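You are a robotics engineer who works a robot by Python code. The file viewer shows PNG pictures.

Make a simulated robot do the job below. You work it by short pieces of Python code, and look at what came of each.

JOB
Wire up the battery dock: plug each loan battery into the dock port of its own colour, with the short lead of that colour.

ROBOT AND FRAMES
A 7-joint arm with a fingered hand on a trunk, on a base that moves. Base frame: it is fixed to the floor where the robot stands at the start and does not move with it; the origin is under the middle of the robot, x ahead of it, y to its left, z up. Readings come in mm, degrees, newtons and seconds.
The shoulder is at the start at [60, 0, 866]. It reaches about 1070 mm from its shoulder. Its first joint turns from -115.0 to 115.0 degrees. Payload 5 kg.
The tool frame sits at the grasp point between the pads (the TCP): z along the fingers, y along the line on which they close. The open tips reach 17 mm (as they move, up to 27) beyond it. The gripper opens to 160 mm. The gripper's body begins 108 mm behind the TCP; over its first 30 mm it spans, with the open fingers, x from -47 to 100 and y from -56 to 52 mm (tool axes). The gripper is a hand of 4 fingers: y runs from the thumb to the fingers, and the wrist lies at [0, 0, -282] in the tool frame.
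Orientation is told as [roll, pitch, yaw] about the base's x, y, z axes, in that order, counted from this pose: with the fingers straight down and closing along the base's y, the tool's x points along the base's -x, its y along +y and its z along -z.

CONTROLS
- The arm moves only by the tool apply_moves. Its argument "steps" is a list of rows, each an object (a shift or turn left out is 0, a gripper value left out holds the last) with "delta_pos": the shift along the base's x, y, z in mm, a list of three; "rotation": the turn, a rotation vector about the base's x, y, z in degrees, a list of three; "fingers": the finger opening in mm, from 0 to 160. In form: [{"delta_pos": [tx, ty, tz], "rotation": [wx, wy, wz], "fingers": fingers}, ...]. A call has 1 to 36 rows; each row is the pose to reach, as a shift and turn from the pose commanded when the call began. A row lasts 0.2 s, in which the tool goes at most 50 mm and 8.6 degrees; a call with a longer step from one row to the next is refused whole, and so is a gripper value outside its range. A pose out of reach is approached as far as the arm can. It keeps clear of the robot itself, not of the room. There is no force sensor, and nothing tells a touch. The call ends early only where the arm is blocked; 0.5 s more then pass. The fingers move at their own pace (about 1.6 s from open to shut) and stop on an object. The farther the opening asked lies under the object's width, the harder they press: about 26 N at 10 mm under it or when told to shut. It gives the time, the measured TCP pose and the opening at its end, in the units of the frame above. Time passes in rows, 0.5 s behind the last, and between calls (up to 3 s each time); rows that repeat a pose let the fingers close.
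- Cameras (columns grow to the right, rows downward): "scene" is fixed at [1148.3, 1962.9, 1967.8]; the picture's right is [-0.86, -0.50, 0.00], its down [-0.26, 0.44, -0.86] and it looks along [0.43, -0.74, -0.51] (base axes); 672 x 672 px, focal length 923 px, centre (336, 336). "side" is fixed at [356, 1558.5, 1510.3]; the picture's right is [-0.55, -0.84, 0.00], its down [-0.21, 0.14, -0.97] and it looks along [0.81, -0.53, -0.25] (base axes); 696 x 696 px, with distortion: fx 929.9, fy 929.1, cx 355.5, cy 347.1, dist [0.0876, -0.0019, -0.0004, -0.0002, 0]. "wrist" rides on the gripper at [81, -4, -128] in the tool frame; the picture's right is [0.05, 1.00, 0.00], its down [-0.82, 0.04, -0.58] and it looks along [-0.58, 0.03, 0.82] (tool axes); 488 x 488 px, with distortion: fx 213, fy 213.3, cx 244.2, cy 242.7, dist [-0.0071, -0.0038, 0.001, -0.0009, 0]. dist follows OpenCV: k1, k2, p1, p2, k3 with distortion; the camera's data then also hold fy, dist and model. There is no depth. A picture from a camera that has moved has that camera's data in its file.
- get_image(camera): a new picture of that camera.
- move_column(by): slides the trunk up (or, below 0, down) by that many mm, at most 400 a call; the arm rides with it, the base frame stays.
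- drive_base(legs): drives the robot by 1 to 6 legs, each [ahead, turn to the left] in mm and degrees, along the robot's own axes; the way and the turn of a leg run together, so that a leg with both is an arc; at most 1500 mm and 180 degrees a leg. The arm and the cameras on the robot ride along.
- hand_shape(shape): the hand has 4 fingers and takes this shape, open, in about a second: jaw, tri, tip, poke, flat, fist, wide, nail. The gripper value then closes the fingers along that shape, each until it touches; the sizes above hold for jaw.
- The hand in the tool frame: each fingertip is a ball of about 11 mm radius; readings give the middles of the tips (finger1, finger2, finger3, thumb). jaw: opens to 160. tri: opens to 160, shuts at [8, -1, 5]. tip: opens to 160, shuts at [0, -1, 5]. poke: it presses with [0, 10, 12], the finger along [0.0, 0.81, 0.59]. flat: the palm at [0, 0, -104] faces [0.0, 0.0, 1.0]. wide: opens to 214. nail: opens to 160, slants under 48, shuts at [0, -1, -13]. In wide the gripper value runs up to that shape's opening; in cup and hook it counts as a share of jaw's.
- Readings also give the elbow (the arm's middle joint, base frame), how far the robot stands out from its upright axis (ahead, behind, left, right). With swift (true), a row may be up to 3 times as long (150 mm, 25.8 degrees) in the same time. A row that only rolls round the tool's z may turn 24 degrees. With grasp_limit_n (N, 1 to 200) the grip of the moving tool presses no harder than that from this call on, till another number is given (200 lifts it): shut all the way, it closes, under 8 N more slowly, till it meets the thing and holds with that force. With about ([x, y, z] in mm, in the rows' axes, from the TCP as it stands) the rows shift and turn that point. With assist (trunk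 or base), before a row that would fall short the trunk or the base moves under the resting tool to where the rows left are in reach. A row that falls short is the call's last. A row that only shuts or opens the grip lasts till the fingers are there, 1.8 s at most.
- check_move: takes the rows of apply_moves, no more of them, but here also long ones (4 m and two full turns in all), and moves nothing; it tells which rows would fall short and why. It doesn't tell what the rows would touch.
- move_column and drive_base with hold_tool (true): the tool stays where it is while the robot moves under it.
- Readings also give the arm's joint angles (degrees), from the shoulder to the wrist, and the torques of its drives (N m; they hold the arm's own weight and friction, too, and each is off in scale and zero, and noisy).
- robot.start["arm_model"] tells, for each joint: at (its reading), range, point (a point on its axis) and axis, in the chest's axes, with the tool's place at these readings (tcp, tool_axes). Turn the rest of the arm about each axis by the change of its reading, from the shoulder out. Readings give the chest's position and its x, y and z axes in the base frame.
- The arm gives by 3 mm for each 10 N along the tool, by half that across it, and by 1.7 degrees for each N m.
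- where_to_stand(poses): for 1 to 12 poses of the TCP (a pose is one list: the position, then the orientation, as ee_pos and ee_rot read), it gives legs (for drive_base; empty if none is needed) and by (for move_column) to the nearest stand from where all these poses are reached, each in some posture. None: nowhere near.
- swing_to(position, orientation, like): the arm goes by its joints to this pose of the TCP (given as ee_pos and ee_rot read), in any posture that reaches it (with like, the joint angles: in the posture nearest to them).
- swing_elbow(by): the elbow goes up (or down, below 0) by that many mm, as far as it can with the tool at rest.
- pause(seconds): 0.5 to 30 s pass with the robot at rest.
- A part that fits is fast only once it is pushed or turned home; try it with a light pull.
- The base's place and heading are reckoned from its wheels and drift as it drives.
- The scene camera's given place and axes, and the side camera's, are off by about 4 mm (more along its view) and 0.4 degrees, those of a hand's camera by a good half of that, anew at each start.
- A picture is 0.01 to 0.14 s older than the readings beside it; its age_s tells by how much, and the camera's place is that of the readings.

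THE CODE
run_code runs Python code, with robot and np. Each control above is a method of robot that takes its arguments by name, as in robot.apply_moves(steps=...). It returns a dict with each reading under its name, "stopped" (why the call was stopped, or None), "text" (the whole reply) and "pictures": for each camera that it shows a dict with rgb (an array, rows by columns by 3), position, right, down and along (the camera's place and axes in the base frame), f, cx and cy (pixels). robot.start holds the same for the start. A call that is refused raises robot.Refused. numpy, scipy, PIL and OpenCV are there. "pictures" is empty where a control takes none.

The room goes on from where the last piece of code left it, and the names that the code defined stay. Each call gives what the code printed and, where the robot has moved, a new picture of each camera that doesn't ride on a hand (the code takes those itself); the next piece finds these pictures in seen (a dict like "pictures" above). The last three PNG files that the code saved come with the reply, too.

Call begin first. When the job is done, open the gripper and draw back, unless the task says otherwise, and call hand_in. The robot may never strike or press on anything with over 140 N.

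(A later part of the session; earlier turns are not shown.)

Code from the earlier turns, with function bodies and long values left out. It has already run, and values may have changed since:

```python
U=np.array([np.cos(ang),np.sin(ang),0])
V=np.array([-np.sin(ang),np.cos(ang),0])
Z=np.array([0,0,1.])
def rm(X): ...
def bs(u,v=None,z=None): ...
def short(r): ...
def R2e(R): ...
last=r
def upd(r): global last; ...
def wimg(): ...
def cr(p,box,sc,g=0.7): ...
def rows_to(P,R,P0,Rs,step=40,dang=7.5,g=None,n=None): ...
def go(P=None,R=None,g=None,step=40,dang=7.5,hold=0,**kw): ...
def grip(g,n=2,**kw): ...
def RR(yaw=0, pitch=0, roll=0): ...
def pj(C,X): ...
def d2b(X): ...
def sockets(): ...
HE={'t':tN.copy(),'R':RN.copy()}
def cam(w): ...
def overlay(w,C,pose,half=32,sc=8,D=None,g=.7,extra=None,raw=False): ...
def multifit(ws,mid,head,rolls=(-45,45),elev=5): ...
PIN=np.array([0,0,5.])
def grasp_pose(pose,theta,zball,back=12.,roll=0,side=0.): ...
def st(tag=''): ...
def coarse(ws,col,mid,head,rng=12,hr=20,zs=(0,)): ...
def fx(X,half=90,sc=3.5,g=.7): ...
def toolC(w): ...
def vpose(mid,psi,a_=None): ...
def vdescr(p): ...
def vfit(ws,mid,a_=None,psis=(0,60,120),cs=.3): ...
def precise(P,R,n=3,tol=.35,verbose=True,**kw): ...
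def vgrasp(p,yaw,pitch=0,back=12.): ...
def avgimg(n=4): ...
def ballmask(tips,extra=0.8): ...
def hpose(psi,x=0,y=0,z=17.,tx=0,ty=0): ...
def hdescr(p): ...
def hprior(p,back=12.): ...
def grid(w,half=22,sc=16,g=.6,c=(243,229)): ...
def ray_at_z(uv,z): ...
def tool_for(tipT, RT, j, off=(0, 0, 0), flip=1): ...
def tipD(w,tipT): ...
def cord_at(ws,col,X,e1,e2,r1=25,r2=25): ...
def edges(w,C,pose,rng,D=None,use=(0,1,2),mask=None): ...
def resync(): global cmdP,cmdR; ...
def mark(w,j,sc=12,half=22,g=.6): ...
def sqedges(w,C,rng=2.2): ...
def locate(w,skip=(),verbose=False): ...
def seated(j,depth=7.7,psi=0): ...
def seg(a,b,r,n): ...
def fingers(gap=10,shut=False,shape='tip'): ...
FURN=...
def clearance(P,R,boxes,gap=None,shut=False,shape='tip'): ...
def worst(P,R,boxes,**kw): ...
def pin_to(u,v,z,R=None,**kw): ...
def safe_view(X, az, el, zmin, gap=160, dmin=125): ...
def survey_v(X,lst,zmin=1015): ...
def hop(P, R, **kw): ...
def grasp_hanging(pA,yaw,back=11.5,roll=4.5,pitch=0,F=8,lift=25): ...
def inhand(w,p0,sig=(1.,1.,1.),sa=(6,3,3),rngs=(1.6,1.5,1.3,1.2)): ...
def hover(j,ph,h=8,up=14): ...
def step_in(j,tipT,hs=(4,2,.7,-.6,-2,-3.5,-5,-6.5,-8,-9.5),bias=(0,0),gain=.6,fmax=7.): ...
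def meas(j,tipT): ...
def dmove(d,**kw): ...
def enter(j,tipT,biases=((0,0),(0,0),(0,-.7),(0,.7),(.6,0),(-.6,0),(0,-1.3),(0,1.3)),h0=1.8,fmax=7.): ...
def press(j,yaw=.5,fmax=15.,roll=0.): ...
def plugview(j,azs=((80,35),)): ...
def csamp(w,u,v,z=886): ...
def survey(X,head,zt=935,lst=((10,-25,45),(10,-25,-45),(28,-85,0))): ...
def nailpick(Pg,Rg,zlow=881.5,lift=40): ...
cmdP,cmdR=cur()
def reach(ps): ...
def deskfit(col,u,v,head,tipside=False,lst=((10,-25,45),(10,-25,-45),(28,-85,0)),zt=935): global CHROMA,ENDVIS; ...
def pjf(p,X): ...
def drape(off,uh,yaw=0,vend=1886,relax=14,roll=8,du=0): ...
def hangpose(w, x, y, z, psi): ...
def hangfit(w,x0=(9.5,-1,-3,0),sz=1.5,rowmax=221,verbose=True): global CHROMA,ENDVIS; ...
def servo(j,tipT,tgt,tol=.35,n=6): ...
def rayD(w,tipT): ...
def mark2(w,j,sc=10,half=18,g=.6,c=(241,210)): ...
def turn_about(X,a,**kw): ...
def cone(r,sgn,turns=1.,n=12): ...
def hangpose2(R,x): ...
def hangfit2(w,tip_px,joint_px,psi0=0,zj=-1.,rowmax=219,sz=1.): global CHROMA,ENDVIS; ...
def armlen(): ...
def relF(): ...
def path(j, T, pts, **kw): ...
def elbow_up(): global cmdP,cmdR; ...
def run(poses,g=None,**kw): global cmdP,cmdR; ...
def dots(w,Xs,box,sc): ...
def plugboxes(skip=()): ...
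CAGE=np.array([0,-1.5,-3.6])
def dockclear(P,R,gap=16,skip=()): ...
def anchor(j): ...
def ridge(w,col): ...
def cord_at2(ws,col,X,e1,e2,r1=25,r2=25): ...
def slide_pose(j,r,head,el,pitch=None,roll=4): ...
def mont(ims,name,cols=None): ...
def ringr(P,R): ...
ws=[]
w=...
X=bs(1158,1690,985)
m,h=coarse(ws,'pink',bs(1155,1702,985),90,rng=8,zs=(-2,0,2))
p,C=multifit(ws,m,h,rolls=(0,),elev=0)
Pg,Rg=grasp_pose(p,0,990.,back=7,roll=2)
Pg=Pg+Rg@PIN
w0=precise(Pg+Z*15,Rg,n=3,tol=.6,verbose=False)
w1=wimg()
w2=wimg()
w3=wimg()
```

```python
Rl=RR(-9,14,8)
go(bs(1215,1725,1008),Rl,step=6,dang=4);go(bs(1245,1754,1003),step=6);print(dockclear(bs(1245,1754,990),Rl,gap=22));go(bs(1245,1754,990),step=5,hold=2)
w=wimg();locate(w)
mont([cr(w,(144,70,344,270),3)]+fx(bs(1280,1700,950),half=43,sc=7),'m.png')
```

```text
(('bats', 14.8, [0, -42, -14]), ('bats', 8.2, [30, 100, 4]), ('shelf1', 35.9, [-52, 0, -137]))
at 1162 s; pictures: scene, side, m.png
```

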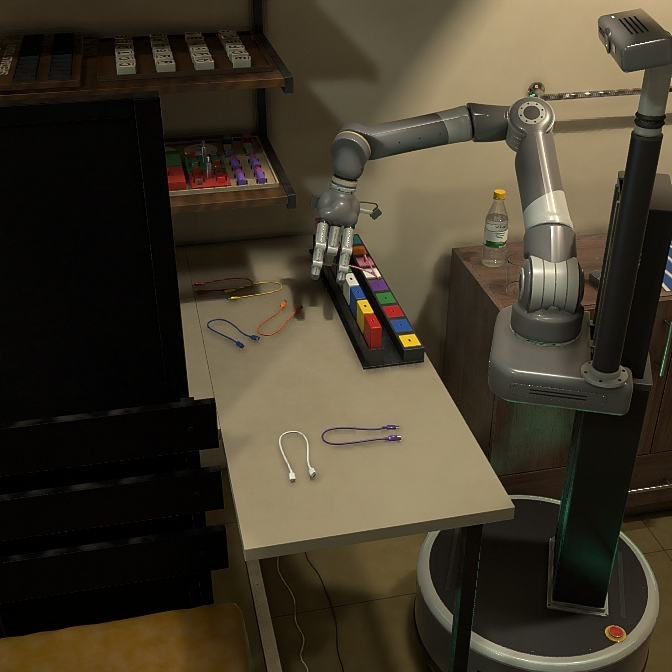

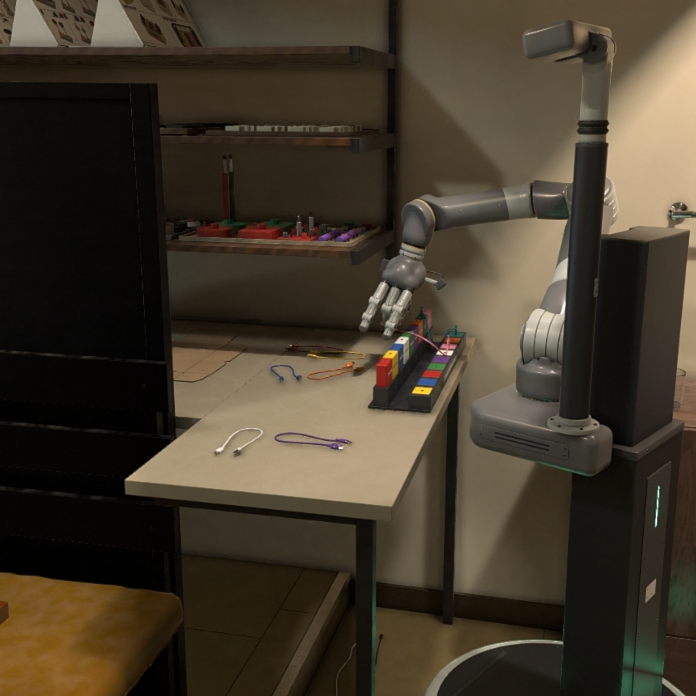

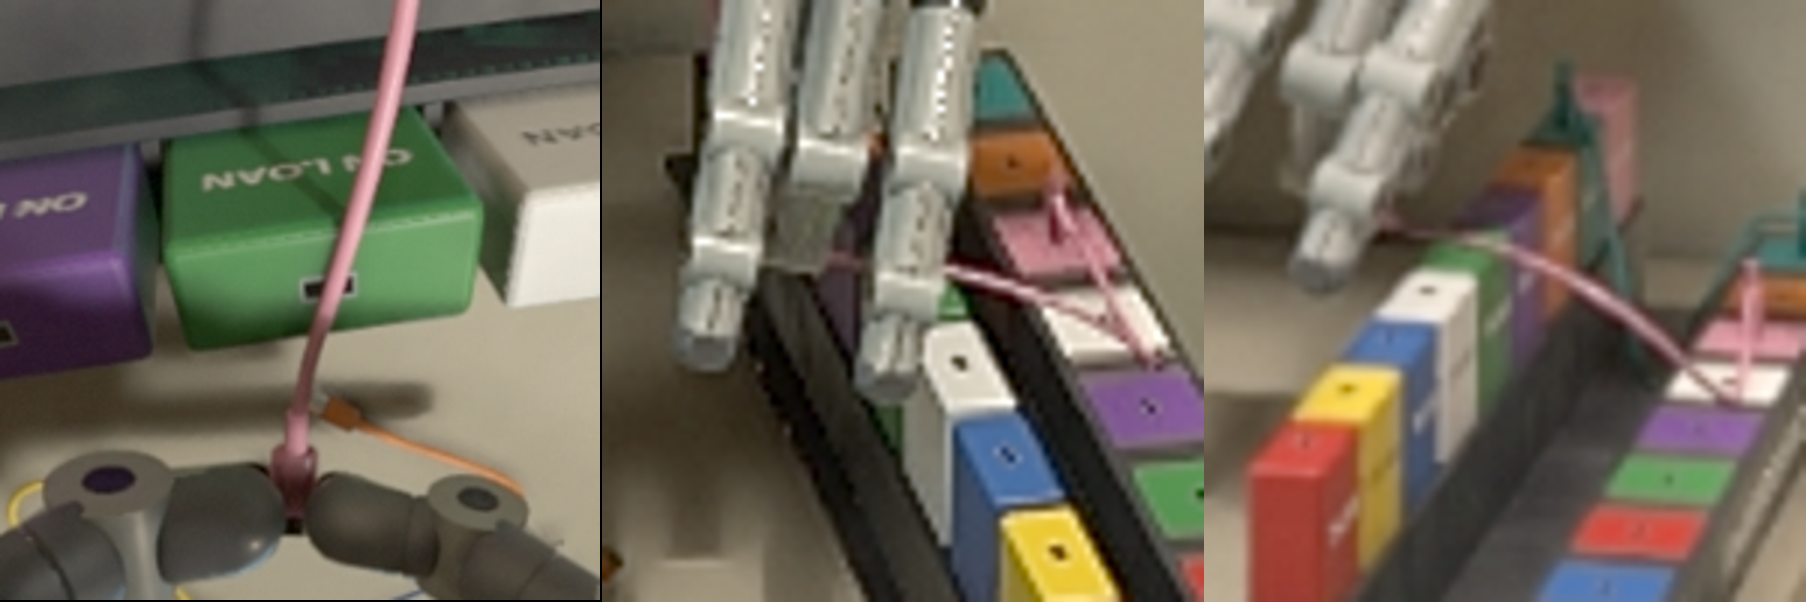

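```python
go(bs(1248,1761,984),step=4,hold=1)
grip(22,5,grasp_limit_n=200)
go(cmdP+Z*25+V*3,step=8);go(bs(1250,1745,1030),RR(-9,14,4),step=12,hold=2)
w=wimg();locate(w)
mont([cr(w,(144,70,344,270),3)]+fx(bs(1280,1700,950),half=43,sc=7),'m.png')
```

```text
at 1168 s; pictures: scene, side, m.png
```

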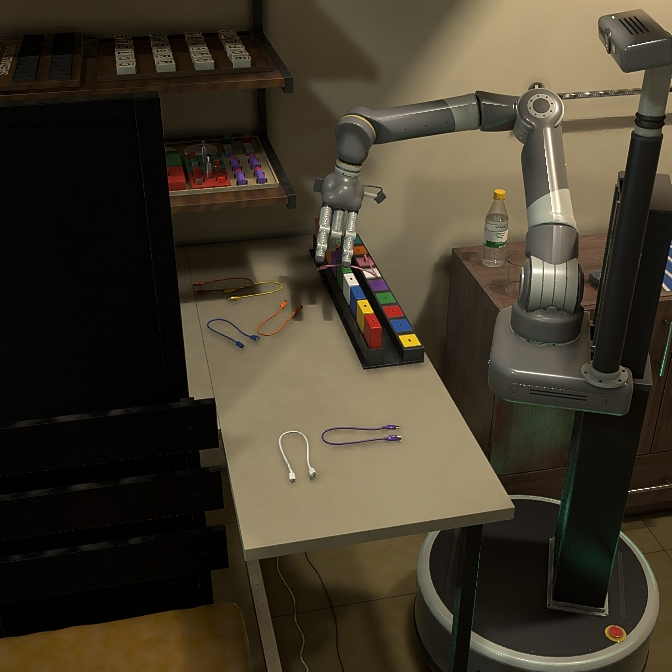

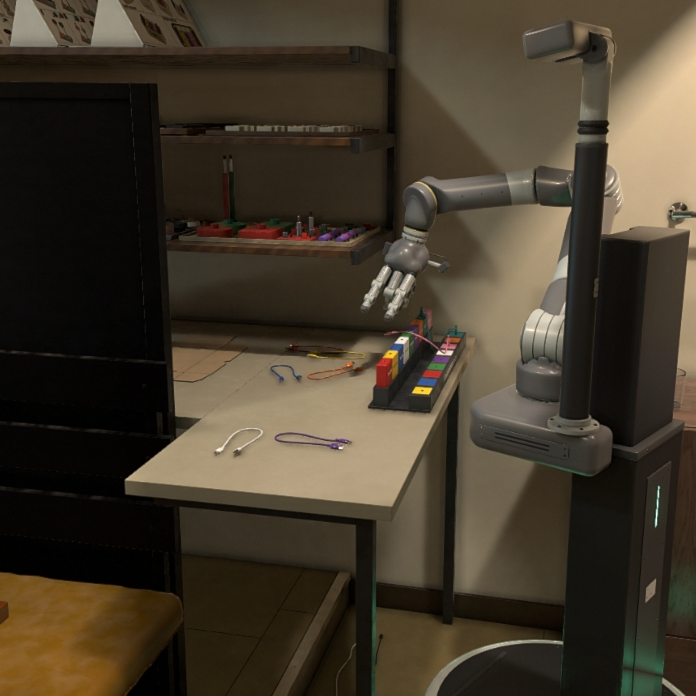

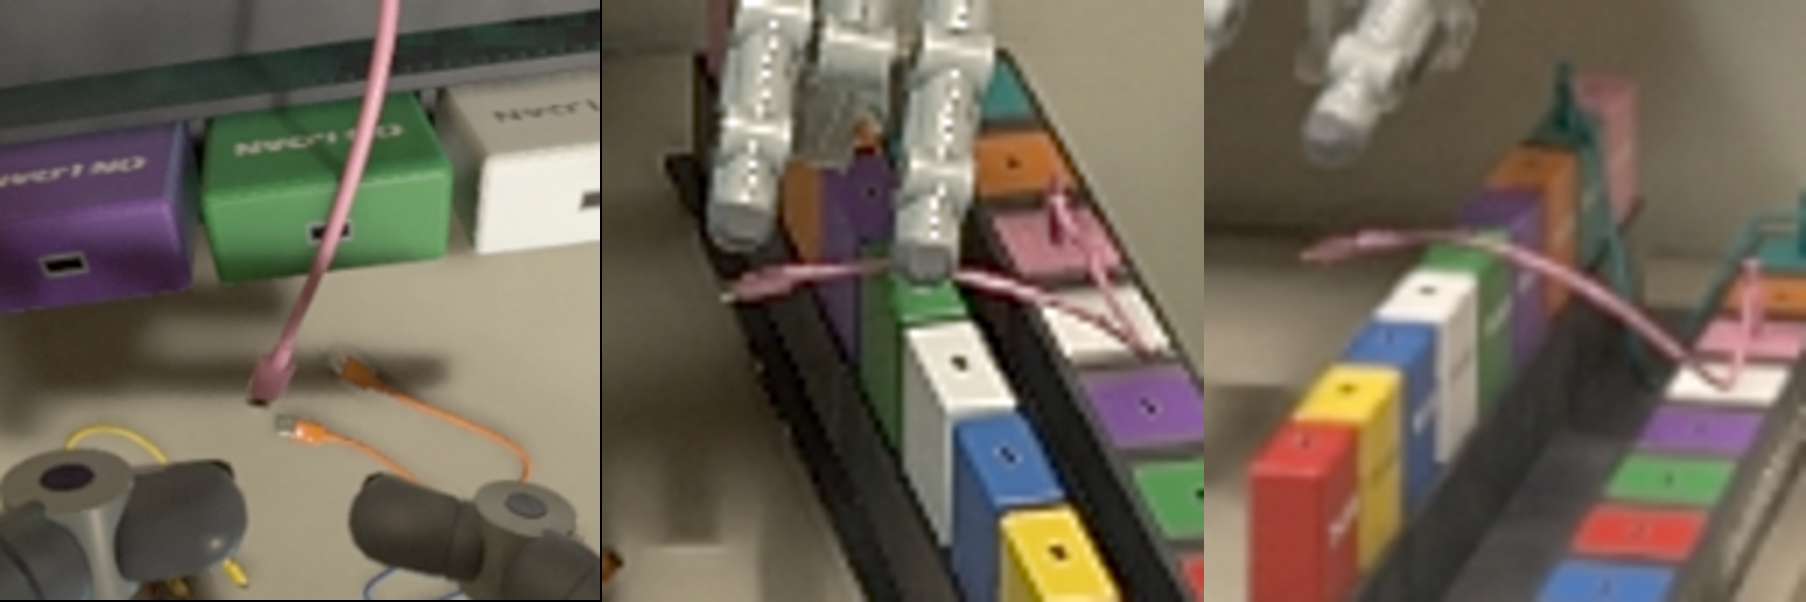

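```python
ws=[w]
for u_,v_,z_,ya,pi in ((1190,1770,1020,-25,14),(1300,1745,1020,-5,20)):
    hop(bs(u_,v_,z_),RR(ya,pi,4),g=18);w=wimg();locate(w);ws.append(w)
ENDVIS=False;CHROMA=True
m,h=coarse(ws,'pink',bs(1250,1760,980),80,rng=10,zs=(-8,-6,-4,-2,0,2,4))
p,C=multifit(ws,m,h,rolls=(0,),elev=-18)
mont([overlay(w,c,p,half=26,sc=7) for w,c in zip(ws,C)],'fit.png')
Jw=p[0]-15.4*p[1][:,0];print('joint',rm(Jw))
for dv in (6,10,14,20):
    Xc,s_=cord_at2(ws,'pink',Jw-V*dv,U,Z,8,8);print(rm(Xc),s_)
```

```text
coarse 0.73 [1255.96 1751.73  978.  ] 65.0
   0 mid [1256.53 1754.48  973.69] head(room) 68.0 elev -19.0 roll -4.6 score 0.763
joint [1253.79 1747.73  976.2 ]
[1250.29 1741.73  975.2 ] 0.30415070759910945
[1248.79 1737.73  976.7 ] 0.3534824223609452
[1247.29 1733.73  978.2 ] 0.38546600945961107
[1245.79 1727.73  980.7 ] 0.39260767086984266
at 1171 s; pictures: scene, side, fit.png
```

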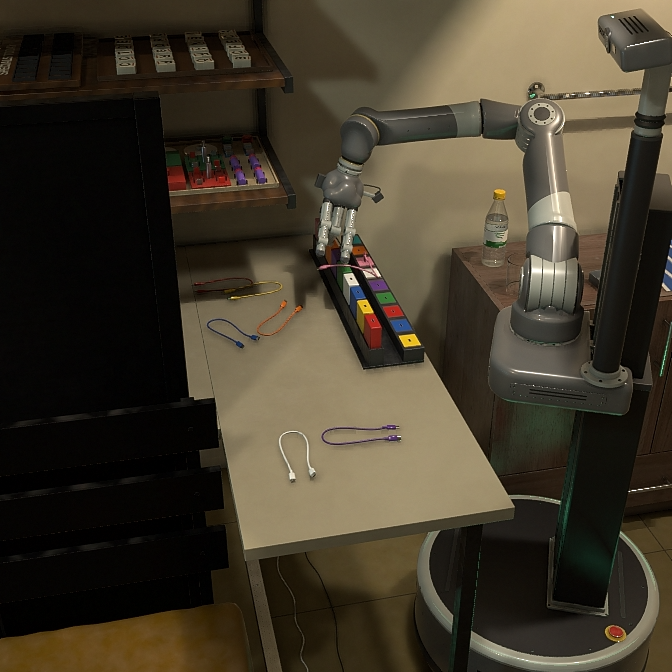

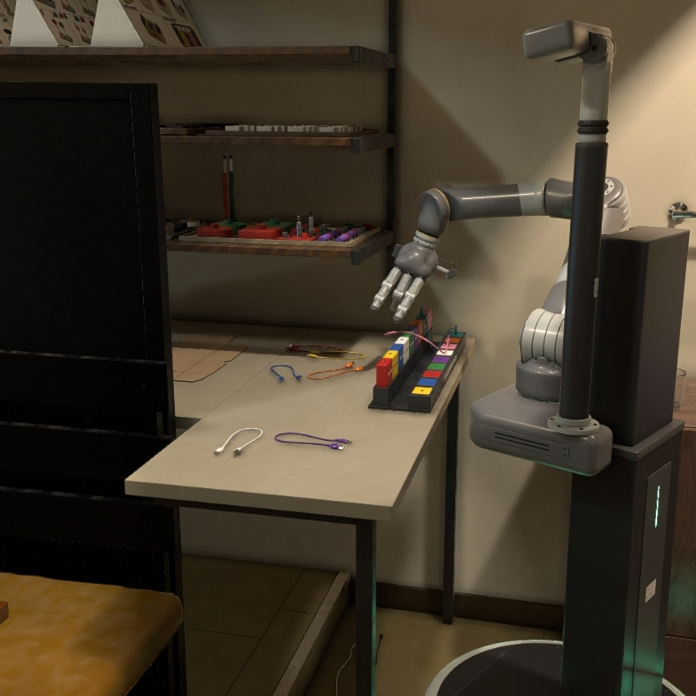

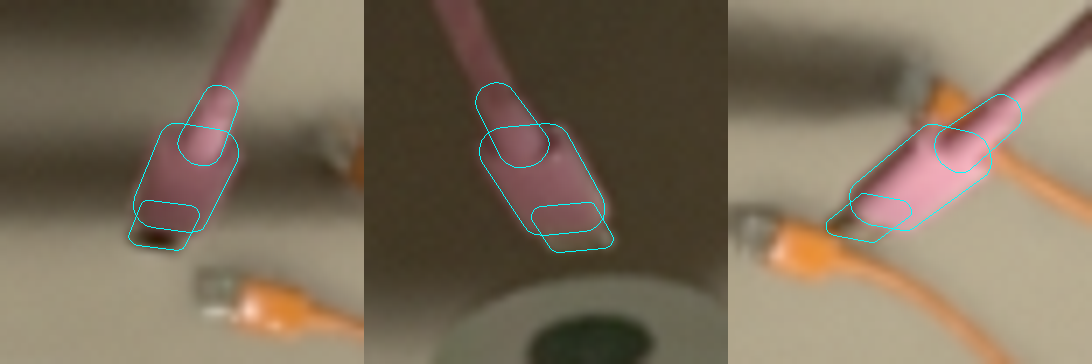

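```python
Xc=bs(1250,1739.5,977.6)
res_=[]
for ya in range(-210,-164,7):
    for pi in (5,0,-5,-10,-15,-20,-25):
        for ro in (-10,-5,0,5,10,15,20,25):
            R=RR(ya,pi,ro);P=Xc-R@CAGE;c_=dockclear(P,R,gap=14);res_.append((min(c_[0][1],c_[1][1],c_[2][1]-12),ya,pi,ro,c_))
res_.sort(key=lambda r:-r[0])
for r in res_[:12]:print(r)
```

```text
(6.5, -189, 5, 25, (('bats', 7.4, [0, -20, -14]), ('bats', 6.8, [0, -14, -14]), ('shelf1', 18.5, [20, 26, -145])))
(6.5, -189, 0, 20, (('bats', 7.2, [0, -20, -14]), ('bats', 6.5, [0, -14, -14]), ('shelf1', 19.6, [88, -4, -137])))
(6.4, -196, 0, 25, (('bats', 7.6, [0, 17, -12]), ('bats', 6.4, [0, 26, -10]), ('shelf1', 23.7, [88, -4, -137])))
(6.4, -189, 0, 25, (('bats', 7.2, [0, -20, -14]), ('bats', 6.4, [0, -14, -14]), ('shelf1', 28.0, [88, -4, -137])))
(6.0, -189, -5, 25, (('bats', 7.1, [0, -20, -14]), ('bats', 6.0, [0, -14, -14]), ('shelf1', 22.6, [88, -4, -137])))
(5.7, -189, -10, 25, (('bats', 6.7, [0, 17, -12]), ('bats', 5.7, [0, -14, -14]), ('shelf1', 19.3, [88, -4, -137])))
(5.6, -196, -5, 25, (('bats', 6.6, [0, 17, -12]), ('bats', 5.6, [0, 26, -10]), ('shelf1', 17.7, [88, -4, -137])))
(5.1, -203, 0, 25, (('bats', 6.5, [0, 17, -12]), ('bats', 5.1, [0, 26, -10]), ('shelf1', 21.3, [0, 0, -235])))
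(4.9, -189, -15, 25, (('bats', 5.6, [0, 17, -12]), ('bats', 4.9, [0, 26, -10]), ('shelf1', 20.6, [88, -4, -137])))
(4.6, -196, 0, 20, (('bats', 5.5, [0, 32, -10]), ('bats', 4.6, [0, 26, -10]), ('shelf1', 17.9, [88, -4, -137])))
(4.6, -182, 0, 20, (('bats', 4.7, [0, -20, -14]), ('bats', 4.6, [0, -33, -13]), ('shelf1', 24.3, [88, -4, -137])))
(4.6, -182, 0, 25, (('bats', 4.7, [0, -20, -14]), ('bats', 4.6, [0, -14, -14]), ('shelf1', 32.6, [20, 26, -145])))
at 1171 s; pictures: none, as the robot has not moved
```

```python
Rg=RR(-189,-5,25);Pg=Xc-Rg@CAGE;az=Rg[:,2]
go(bs(1180,1700,1060),RR(-30,5,4),g=14);go(bs(1120,1690,1070),RR(-110,0,10));go(bs(1140,1690,1060),Rg)
Pa=Pg-az*32-V*8
print([worst(a,b,FURN,gap=14)[1] for a,b in rows_to(Pa,Rg,cmdP,cmdR,step=20)+rows_to(Pg,Rg,Pa,Rg,step=8)])
go(Pa,step=15,hold=1);w0=precise(Pa,Rg,n=2,verbose=False)
go(cmdP+az*20+V*8,step=5,hold=1);w1=wimg();locate(w1)
go(cmdP+az*12,step=4,hold=1);w2=precise(Pg,Rg,n=3,tol=.8)
mont([overlay(w,cam(w),p,half=36,sc=6) for w in (w0,w1,w2)],'m.png');st()
```

```text
[100.4, 92.1, 78.0, 62.8, 47.6, 32.6, 18.3, 17.0, 16.8, 17.8, 19.8, 22.6]
 prec (2, 40) [ 0.13  0.16 -0.26] [ 0.09 -0.03  0.14]
 err [ 1.98  0.12 -2.27] rot [ 0.02 -0.34  0.21] gap 13.1 tips [[-0.2, 17.0, -11.5], [0.0, -19.2, -14.3]] idle -15.1 -14.9 tq [0.82, -15.56, 5.94, -6.57, -1.44, -0.19, 0.09]
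at 1183 s; pictures: scene, side, m.png
```

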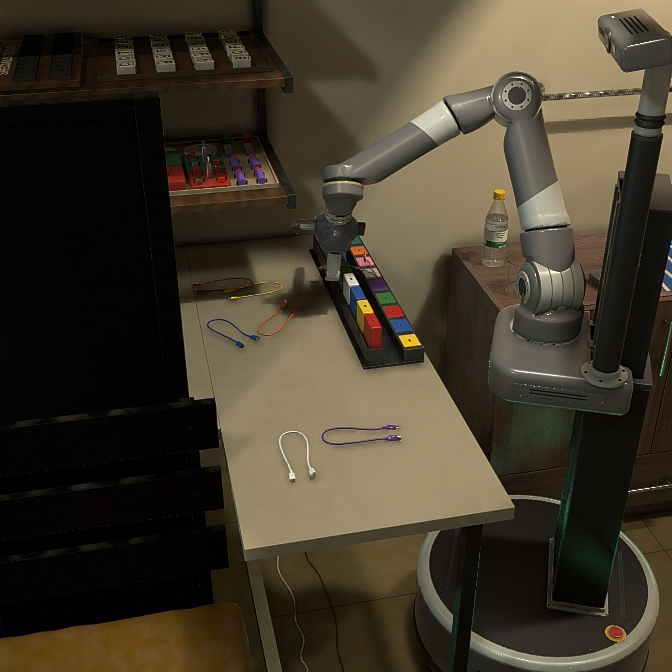

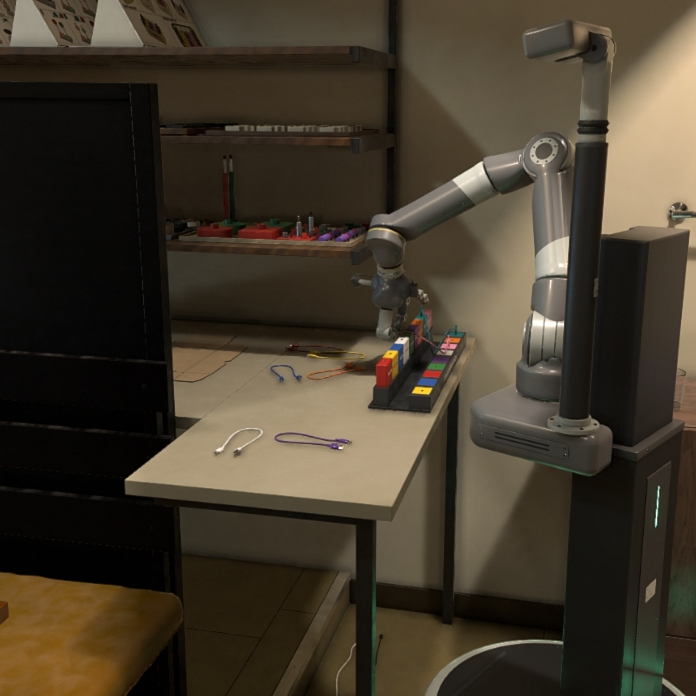

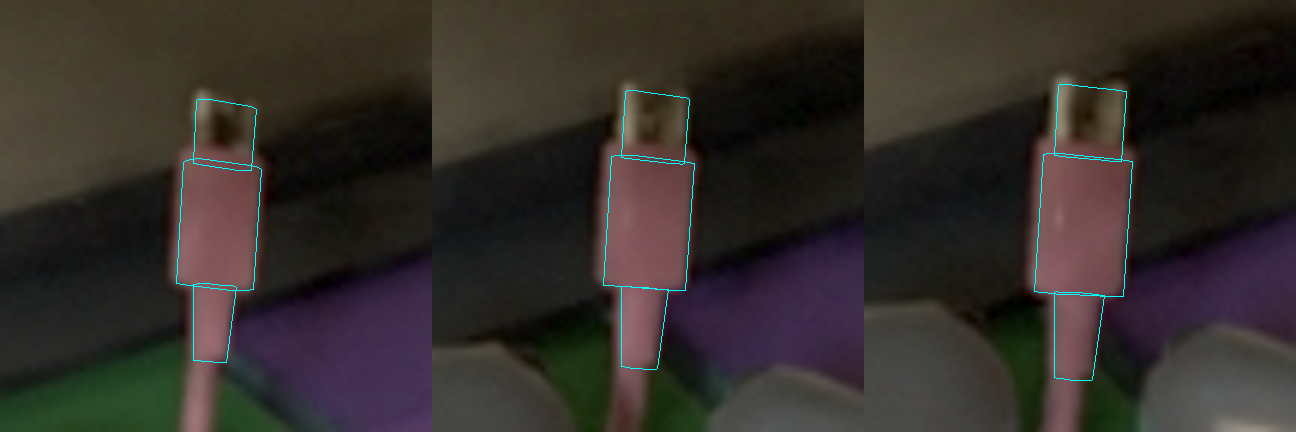

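```python
Pm,Rm=toolC(w2);print(Rm.T@(Jw-Pm),pj(cam(w2),Jw))
grip(0,4,grasp_limit_n=5);st('shut');w1=wimg()
go(cmdP-az*14-V*6,step=4,hold=2);w2=wimg()
go(bs(1235,1700,1030),step=6,hold=3);w3=wimg();st()
mont([grid(w,26,8,c=(243,212)) for w in (w1,w2,w3)],'m.png')
```

```text
[ 8.72 -0.21 -0.34] [243.44 221.57]
shut err [ 1.76  0.18 -2.17] rot [-0.08 -0.25  0.25] gap 0.0 tips [[0.4, 7.0, -11.8], [0.3, -12.1, -14.5]] idle -2.7 -3.2 tq [0.72, -15.44, 6.32, -6.85, -1.42, -0.11, 0.05]
 err [ 1.87 -0.53 -3.3 ] rot [-0.08 -0.25  0.25] gap 0.0 tips [[0.4, 7.0, -11.8], [0.3, -12.1, -14.5]] idle 2.8 2.5 tq [0.21, -9.54, 4.69, -7.84, -1.47, -0.23, 0.12]
at 1189 s; pictures: scene, side, m.png
```

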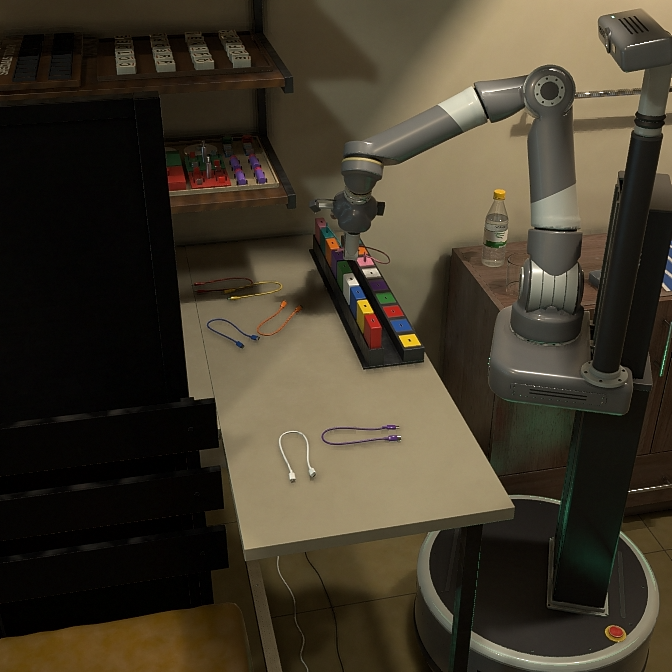

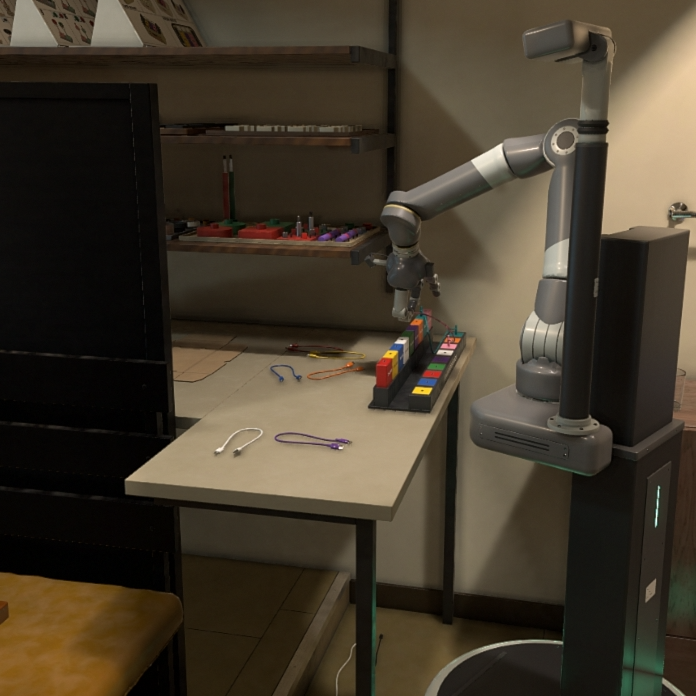

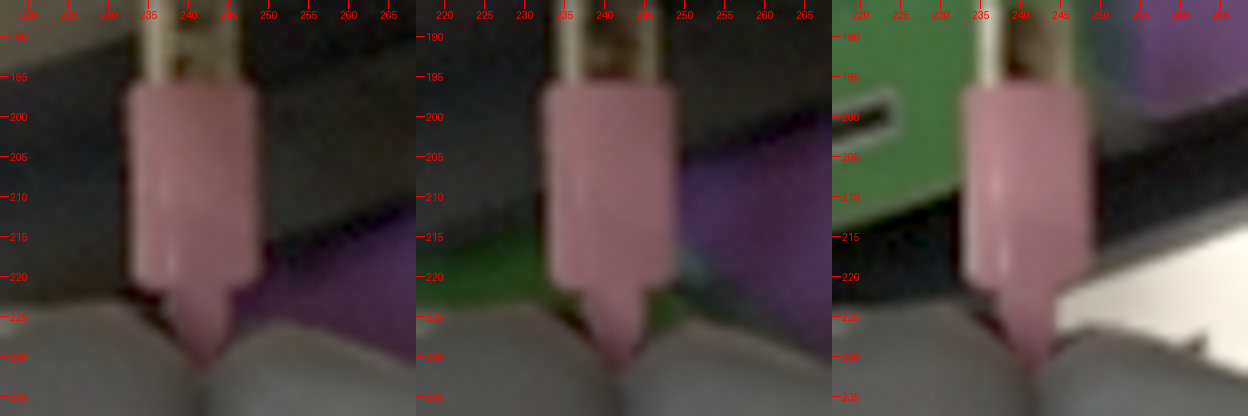

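```python
go(bs(1320,1645,1100),RR(-189,0,5),step=10,dang=4)
ims=[]
for ya in (-130,-70,-10):
    go(bs(1320,1645,1100),RR(ya,0,5),dang=5,hold=2);ims.append(grid(wimg(),26,6,c=(243,208)))
go(bs(1320,1680,1080),RR(-5,15,5),step=8,dang=4,hold=3);ims.append(grid(wimg(),26,6,c=(243,208)));short(last)
mont(ims,'m.png');mont(fx(bs(1340,1680,1010),half=50,sc=6),'f.png')
```

```text
{'stopped': None, 'clock': 1205.2, 'ee_pos': [2130.1, 174.7, 1080.0], 'ee_rot': [4.9, -15.1, 37.5], 'finger_gap': 0.0, 'joint angles': [91.0, 55.9, 100.5, 94.6, -77.3, 98.8, -132.1], 'robot x, y, heading': [1536.9, 239.5, 18.1], 'elbow': [1725.1, -34.3, 1284.6], 'chest position': [1538.9, 239.9, 1063.3]}
at 1205 s; pictures: scene, side, m.png, f.png
```

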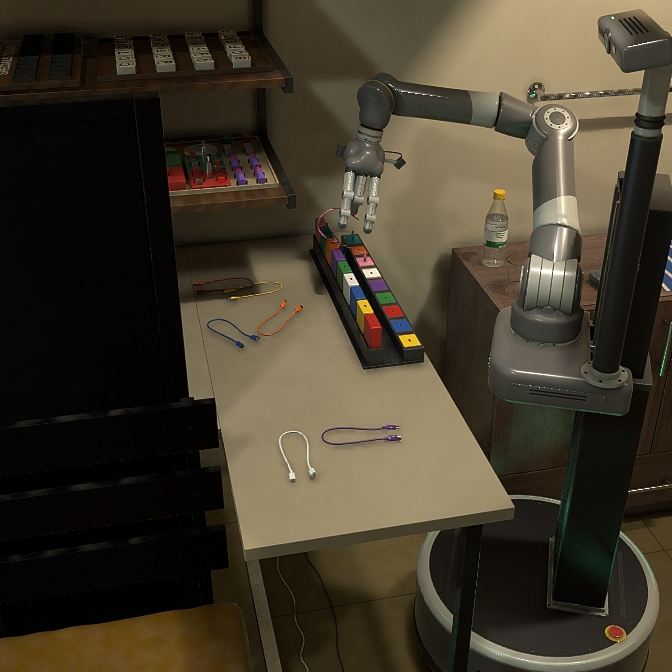

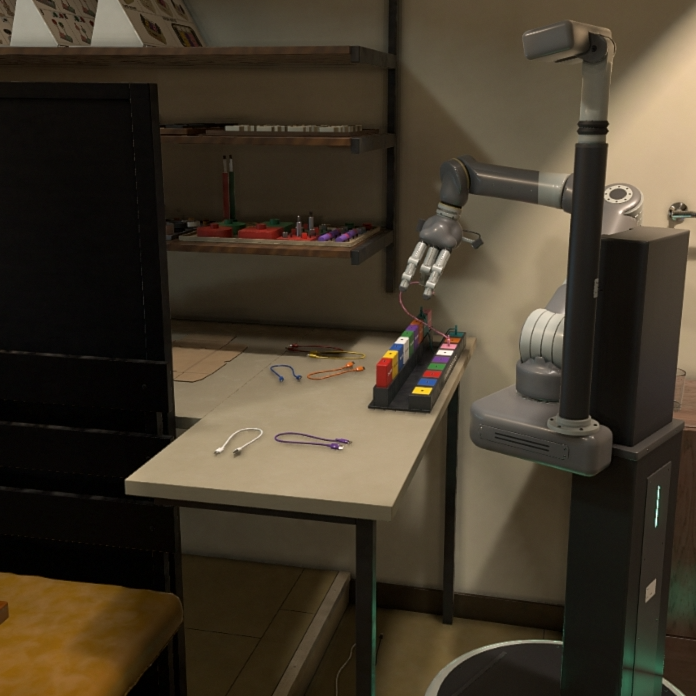

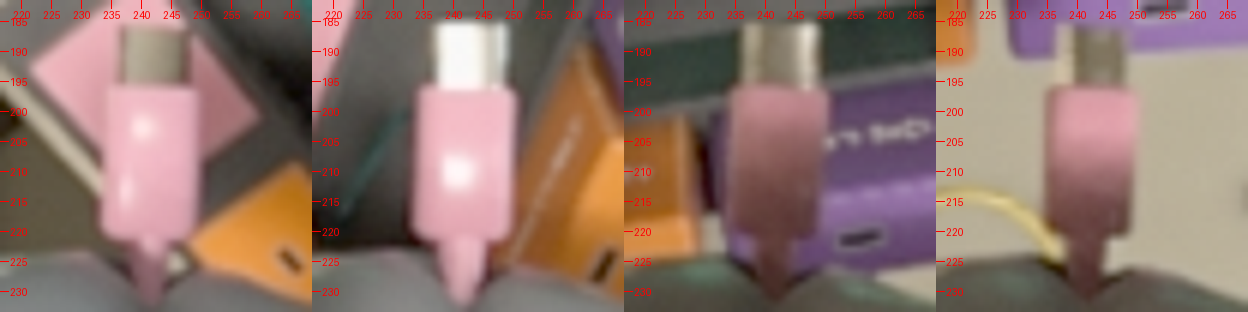

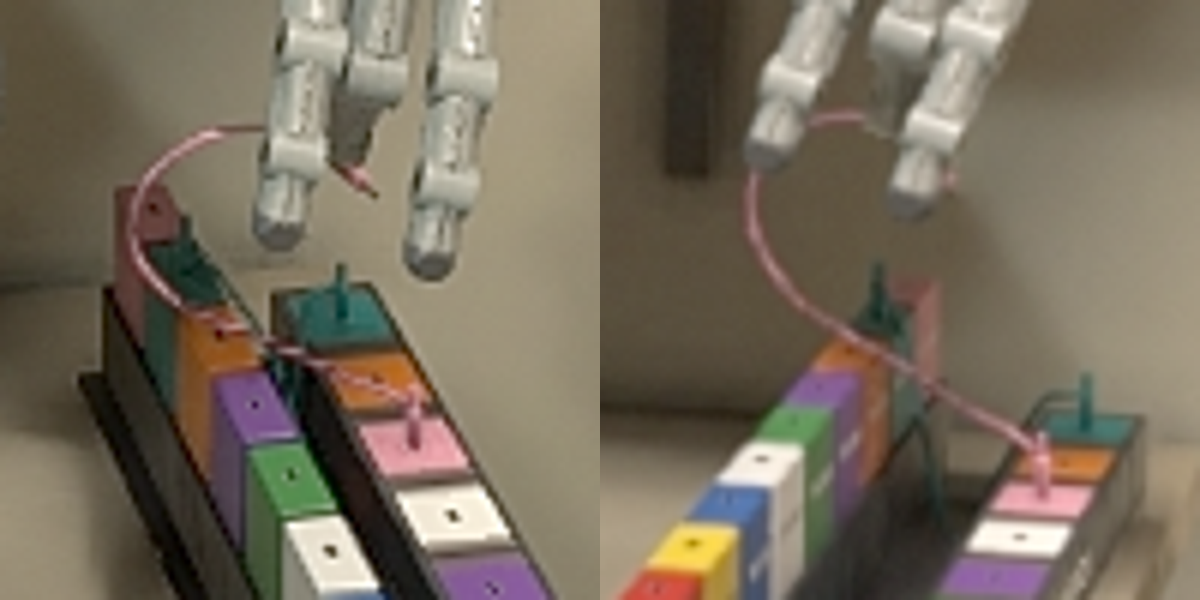

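```python
Rh=RR(0.5,20,10);S14=rm(d2b(sockets()[14]))
P0_=bs(S14[0],S14[1]+12.3+25+6,992);print(dockclear(P0_,Rh,gap=2),dockclear(P0_-V*20+Z*4,Rh,gap=2))
go(P0_+Z*30,Rh,step=8,dang=4);go(P0_,step=6,hold=1);w=precise(P0_,Rh,n=2,verbose=False);ims=[grid(w,26,6,c=(243,208))];tq0=np.array(last['joint torques'])
for k in range(5):
    go(cmdP-V*4+Z*(0 if k<1 else 1.8),step=2,hold=1);ims.append(grid(wimg(),26,6,c=(243,208)));print(np.array(last['joint torques'])-tq0)
mont(ims,'m.png')
```

```text
(('bats', 18.8, [0, -33, -13]), ('bats', 2.4, [30, 100, 4]), ('shelf1', 49.6, [-52, 0, -137])) (('bats', 9.6, [0, -33, -13]), ('bats', 6.4, [30, 100, 4]), ('shelf1', 69.5, [-52, 0, -137]))
[-0.77  0.79 -0.07 -0.54 -0.03  0.17 -0.03]
[-0.38  0.46 -0.09 -0.12  0.06  0.16 -0.09]
[-0.18  1.    0.02 -0.21  0.12  0.22 -0.08]
[-0.55  0.7  -0.31 -0.07  0.13  0.21 -0.07]
[ 0.01  1.34 -0.18 -0.2   0.04  0.2  -0.07]
at 1216 s; pictures: scene, side, m.png
```

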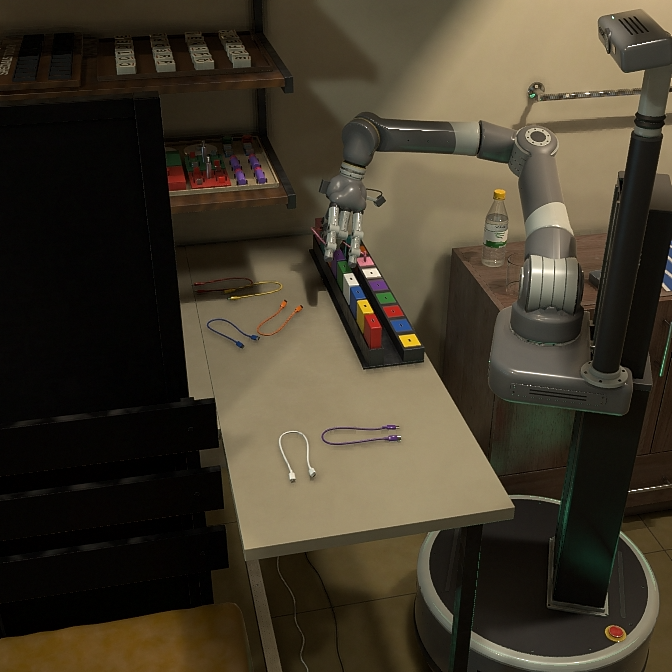

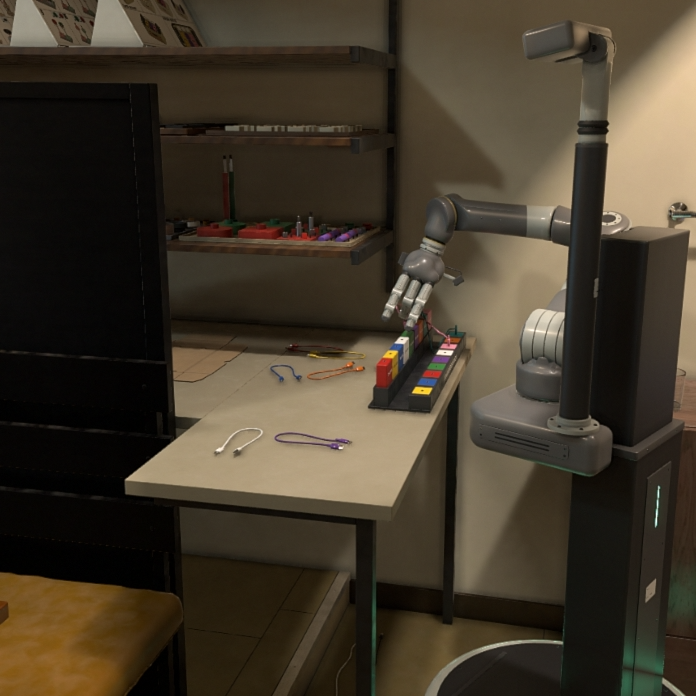

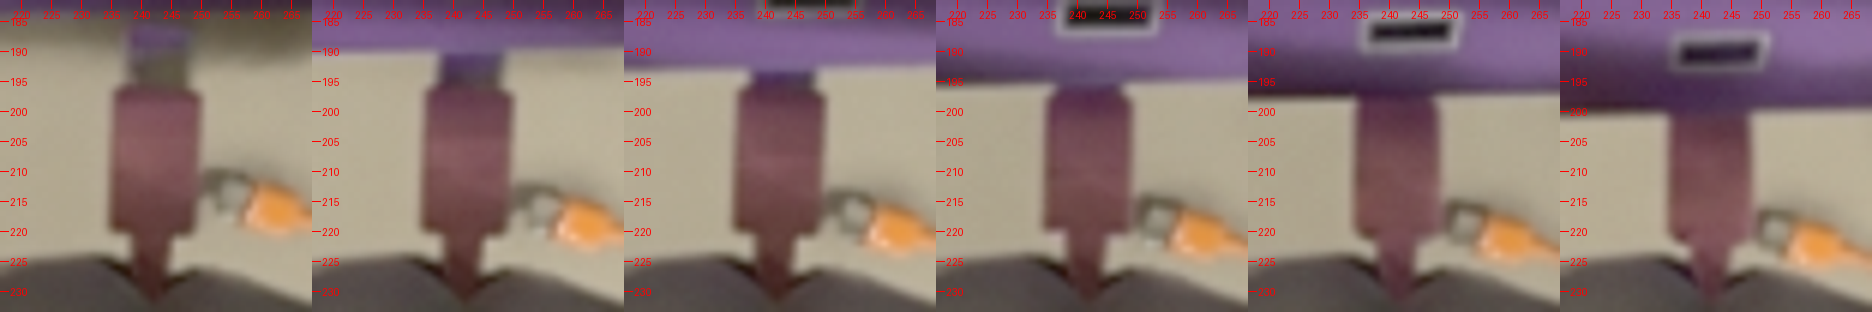

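```python
ims=[]
go(cmdP-V*3,step=2,hold=2);ims.append(grid(wimg(),26,6,c=(243,208)))
go(cmdP+V*12,step=3,hold=2);ims.append(grid(wimg(),26,6,c=(243,208)))
go(cmdP+V*8+Z*20,step=4,hold=5);ims.append(grid(wimg(),26,6,c=(243,208)))
mont(ims,'m.png');mont(fx(bs(1310,1740,1000),half=30,sc=9),'f.png')
```

```text
at 1222 s; pictures: scene, side, m.png, f.png
```

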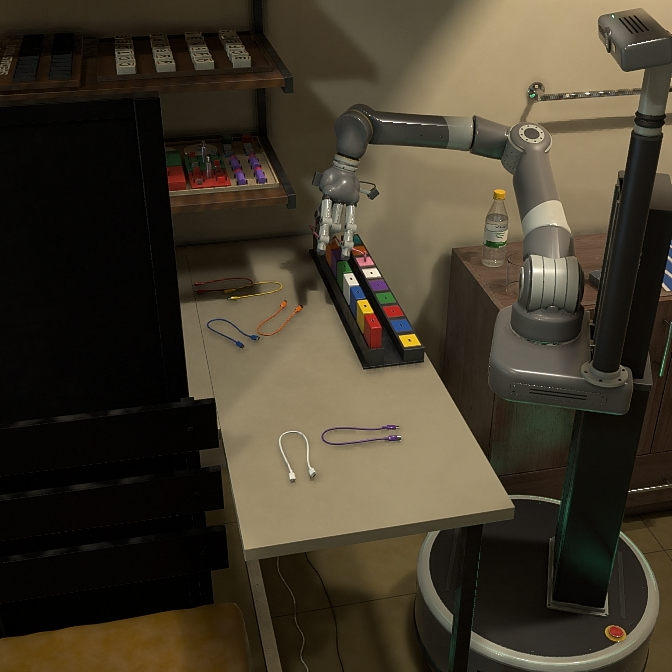

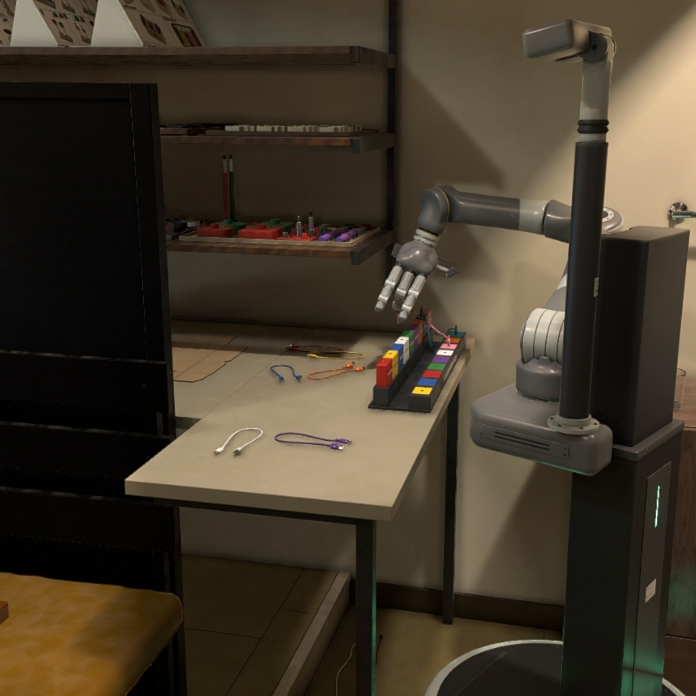

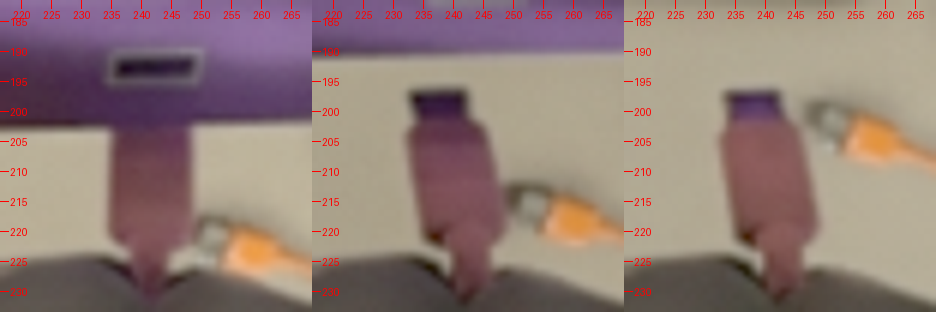

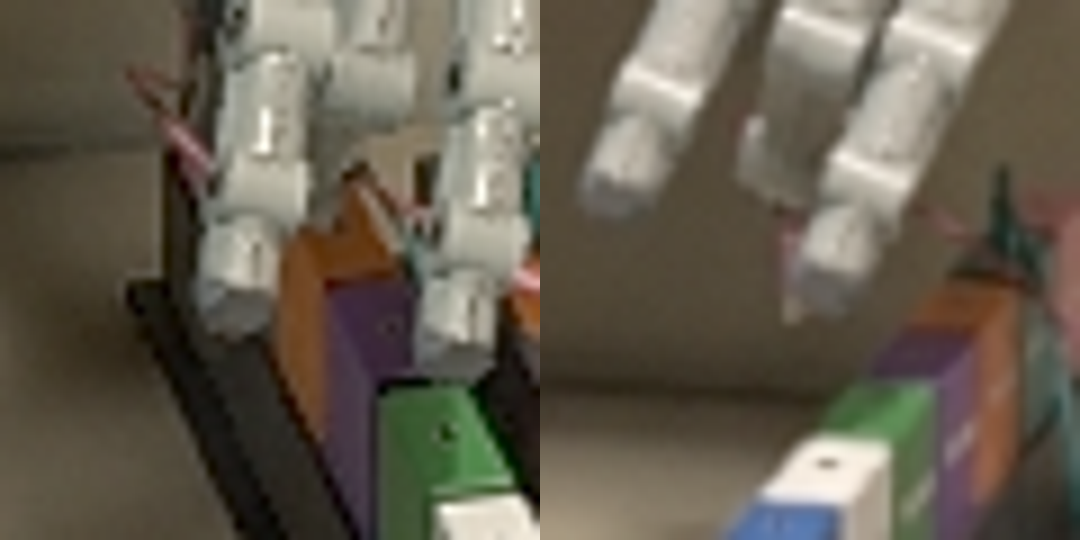

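```python
def M2(w,j): return mark2(w,j,c=(241,205),sc=7,half=22)
def touch(j,tip_px,v0=-7,z0=22.):
    global tq0
    T=ray_at_z(tip_px,z0);w,t_=meas(j,T);dmove(np.array([0,v0,9])-t_);go(hold=3)
    w,t_=servo(j,T,[0,v0,4.5],n=4,tol=.5);ims=[M2(w,j)];tq=[last['joint torques'][1]]
    for k in range(9):
        zp=t_[2];dmove([-t_[0]*.4,(v0-t_[1])*.4,-1.2]);w,t_=meas(j,T);F=(last['joint torques'][1]-np.median(tq))/armlen();print('  touch',t_,'%.1f'%F)
        if F>1.7 and zp-t_[2]<.8:break
        if F<1.2:tq.append(last['joint torques'][1])
    tq0=np.median(tq);ims.append(M2(w,j))
    hc=t_[2]+.25*F;d=T-HE['t'];R=toolC(w)[1];T2=T+d*hc/(R@d@(-Z));JT=T2+R.T@Z*23.1
    print('contact at',round(hc,1),'tip',T2,'JT',JT);dmove([0,0,F*.7+.3])
    return JT,ims
def trail(j,JT,vend=11.5,hh=20.4):
    w,t_=meas(j,JT);v0=t_[1];ims=[]
    path(j,JT,[(0,v0+23.1*np.sin(a),23.1*np.cos(a)+.8*np.sin(a)) for a in np.radians([5,10,15,20,25,29])])
    w,t_=meas(j,JT);print('  trail',t_,'%.1f'%relF());ims.append(M2(w,j))
    for v_ in (vend-4.5,vend-2.2,vend):
        if v_<t_[1]+.5:continue
        e=np.array([0,v_,hh])-t_;dmove(e*[.6,1,.6]);w,t_=meas(j,JT);print('  trail',t_,'%.1f'%relF());ims.append(M2(w,j))
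    return ims
j=17;S=rm(d2b(sockets()[j]));Rh=RR(0.5,17,7)
go(bs(1340,1715,1060),Rh,step=8);upd(robot.swing_elbow(by=100));resync()
ps=rows_to(bs(S[0],S[1],1050),Rh,cmdP,cmdR,step=10);print(reach(ps)[0],dockclear(bs(S[0],S[1]+18,997),Rh,gap=2))
run(ps);go(bs(S[0],S[1]+12,1025),step=8,hold=4);short(last);print(rm(np.array(last['elbow'])))
w=avgimg(3);locate(w);mont([grid(w,18,14,c=(241,208))]+fx(bs(1450,1690,980),half=36,sc=7),'m.png')
```

```text
True (('bats', 11.6, [0, -33, -13]), ('bats', 4.1, [30, 100, 4]), ('shelf1', 66.0, [-52, 0, -137]))
{'stopped': None, 'clock': 1231.2, 'ee_pos': [2281.2, 72.0, 1023.2], 'ee_rot': [6.9, -17.4, 43.8], 'finger_gap': 0.0, 'joint angles': [63.7, 57.2, 60.6, 50.9, -61.3, 102.1, -170.4], 'robot x, y, heading': [1536.9, 239.5, 18.1], 'elbow': [1853.2, 37.2, 1256.3], 'chest position': [1538.7, 239.0, 1062.5]}
[1234.26 1382.87 1256.3 ]
at 1231 s; pictures: scene, side, m.png
```

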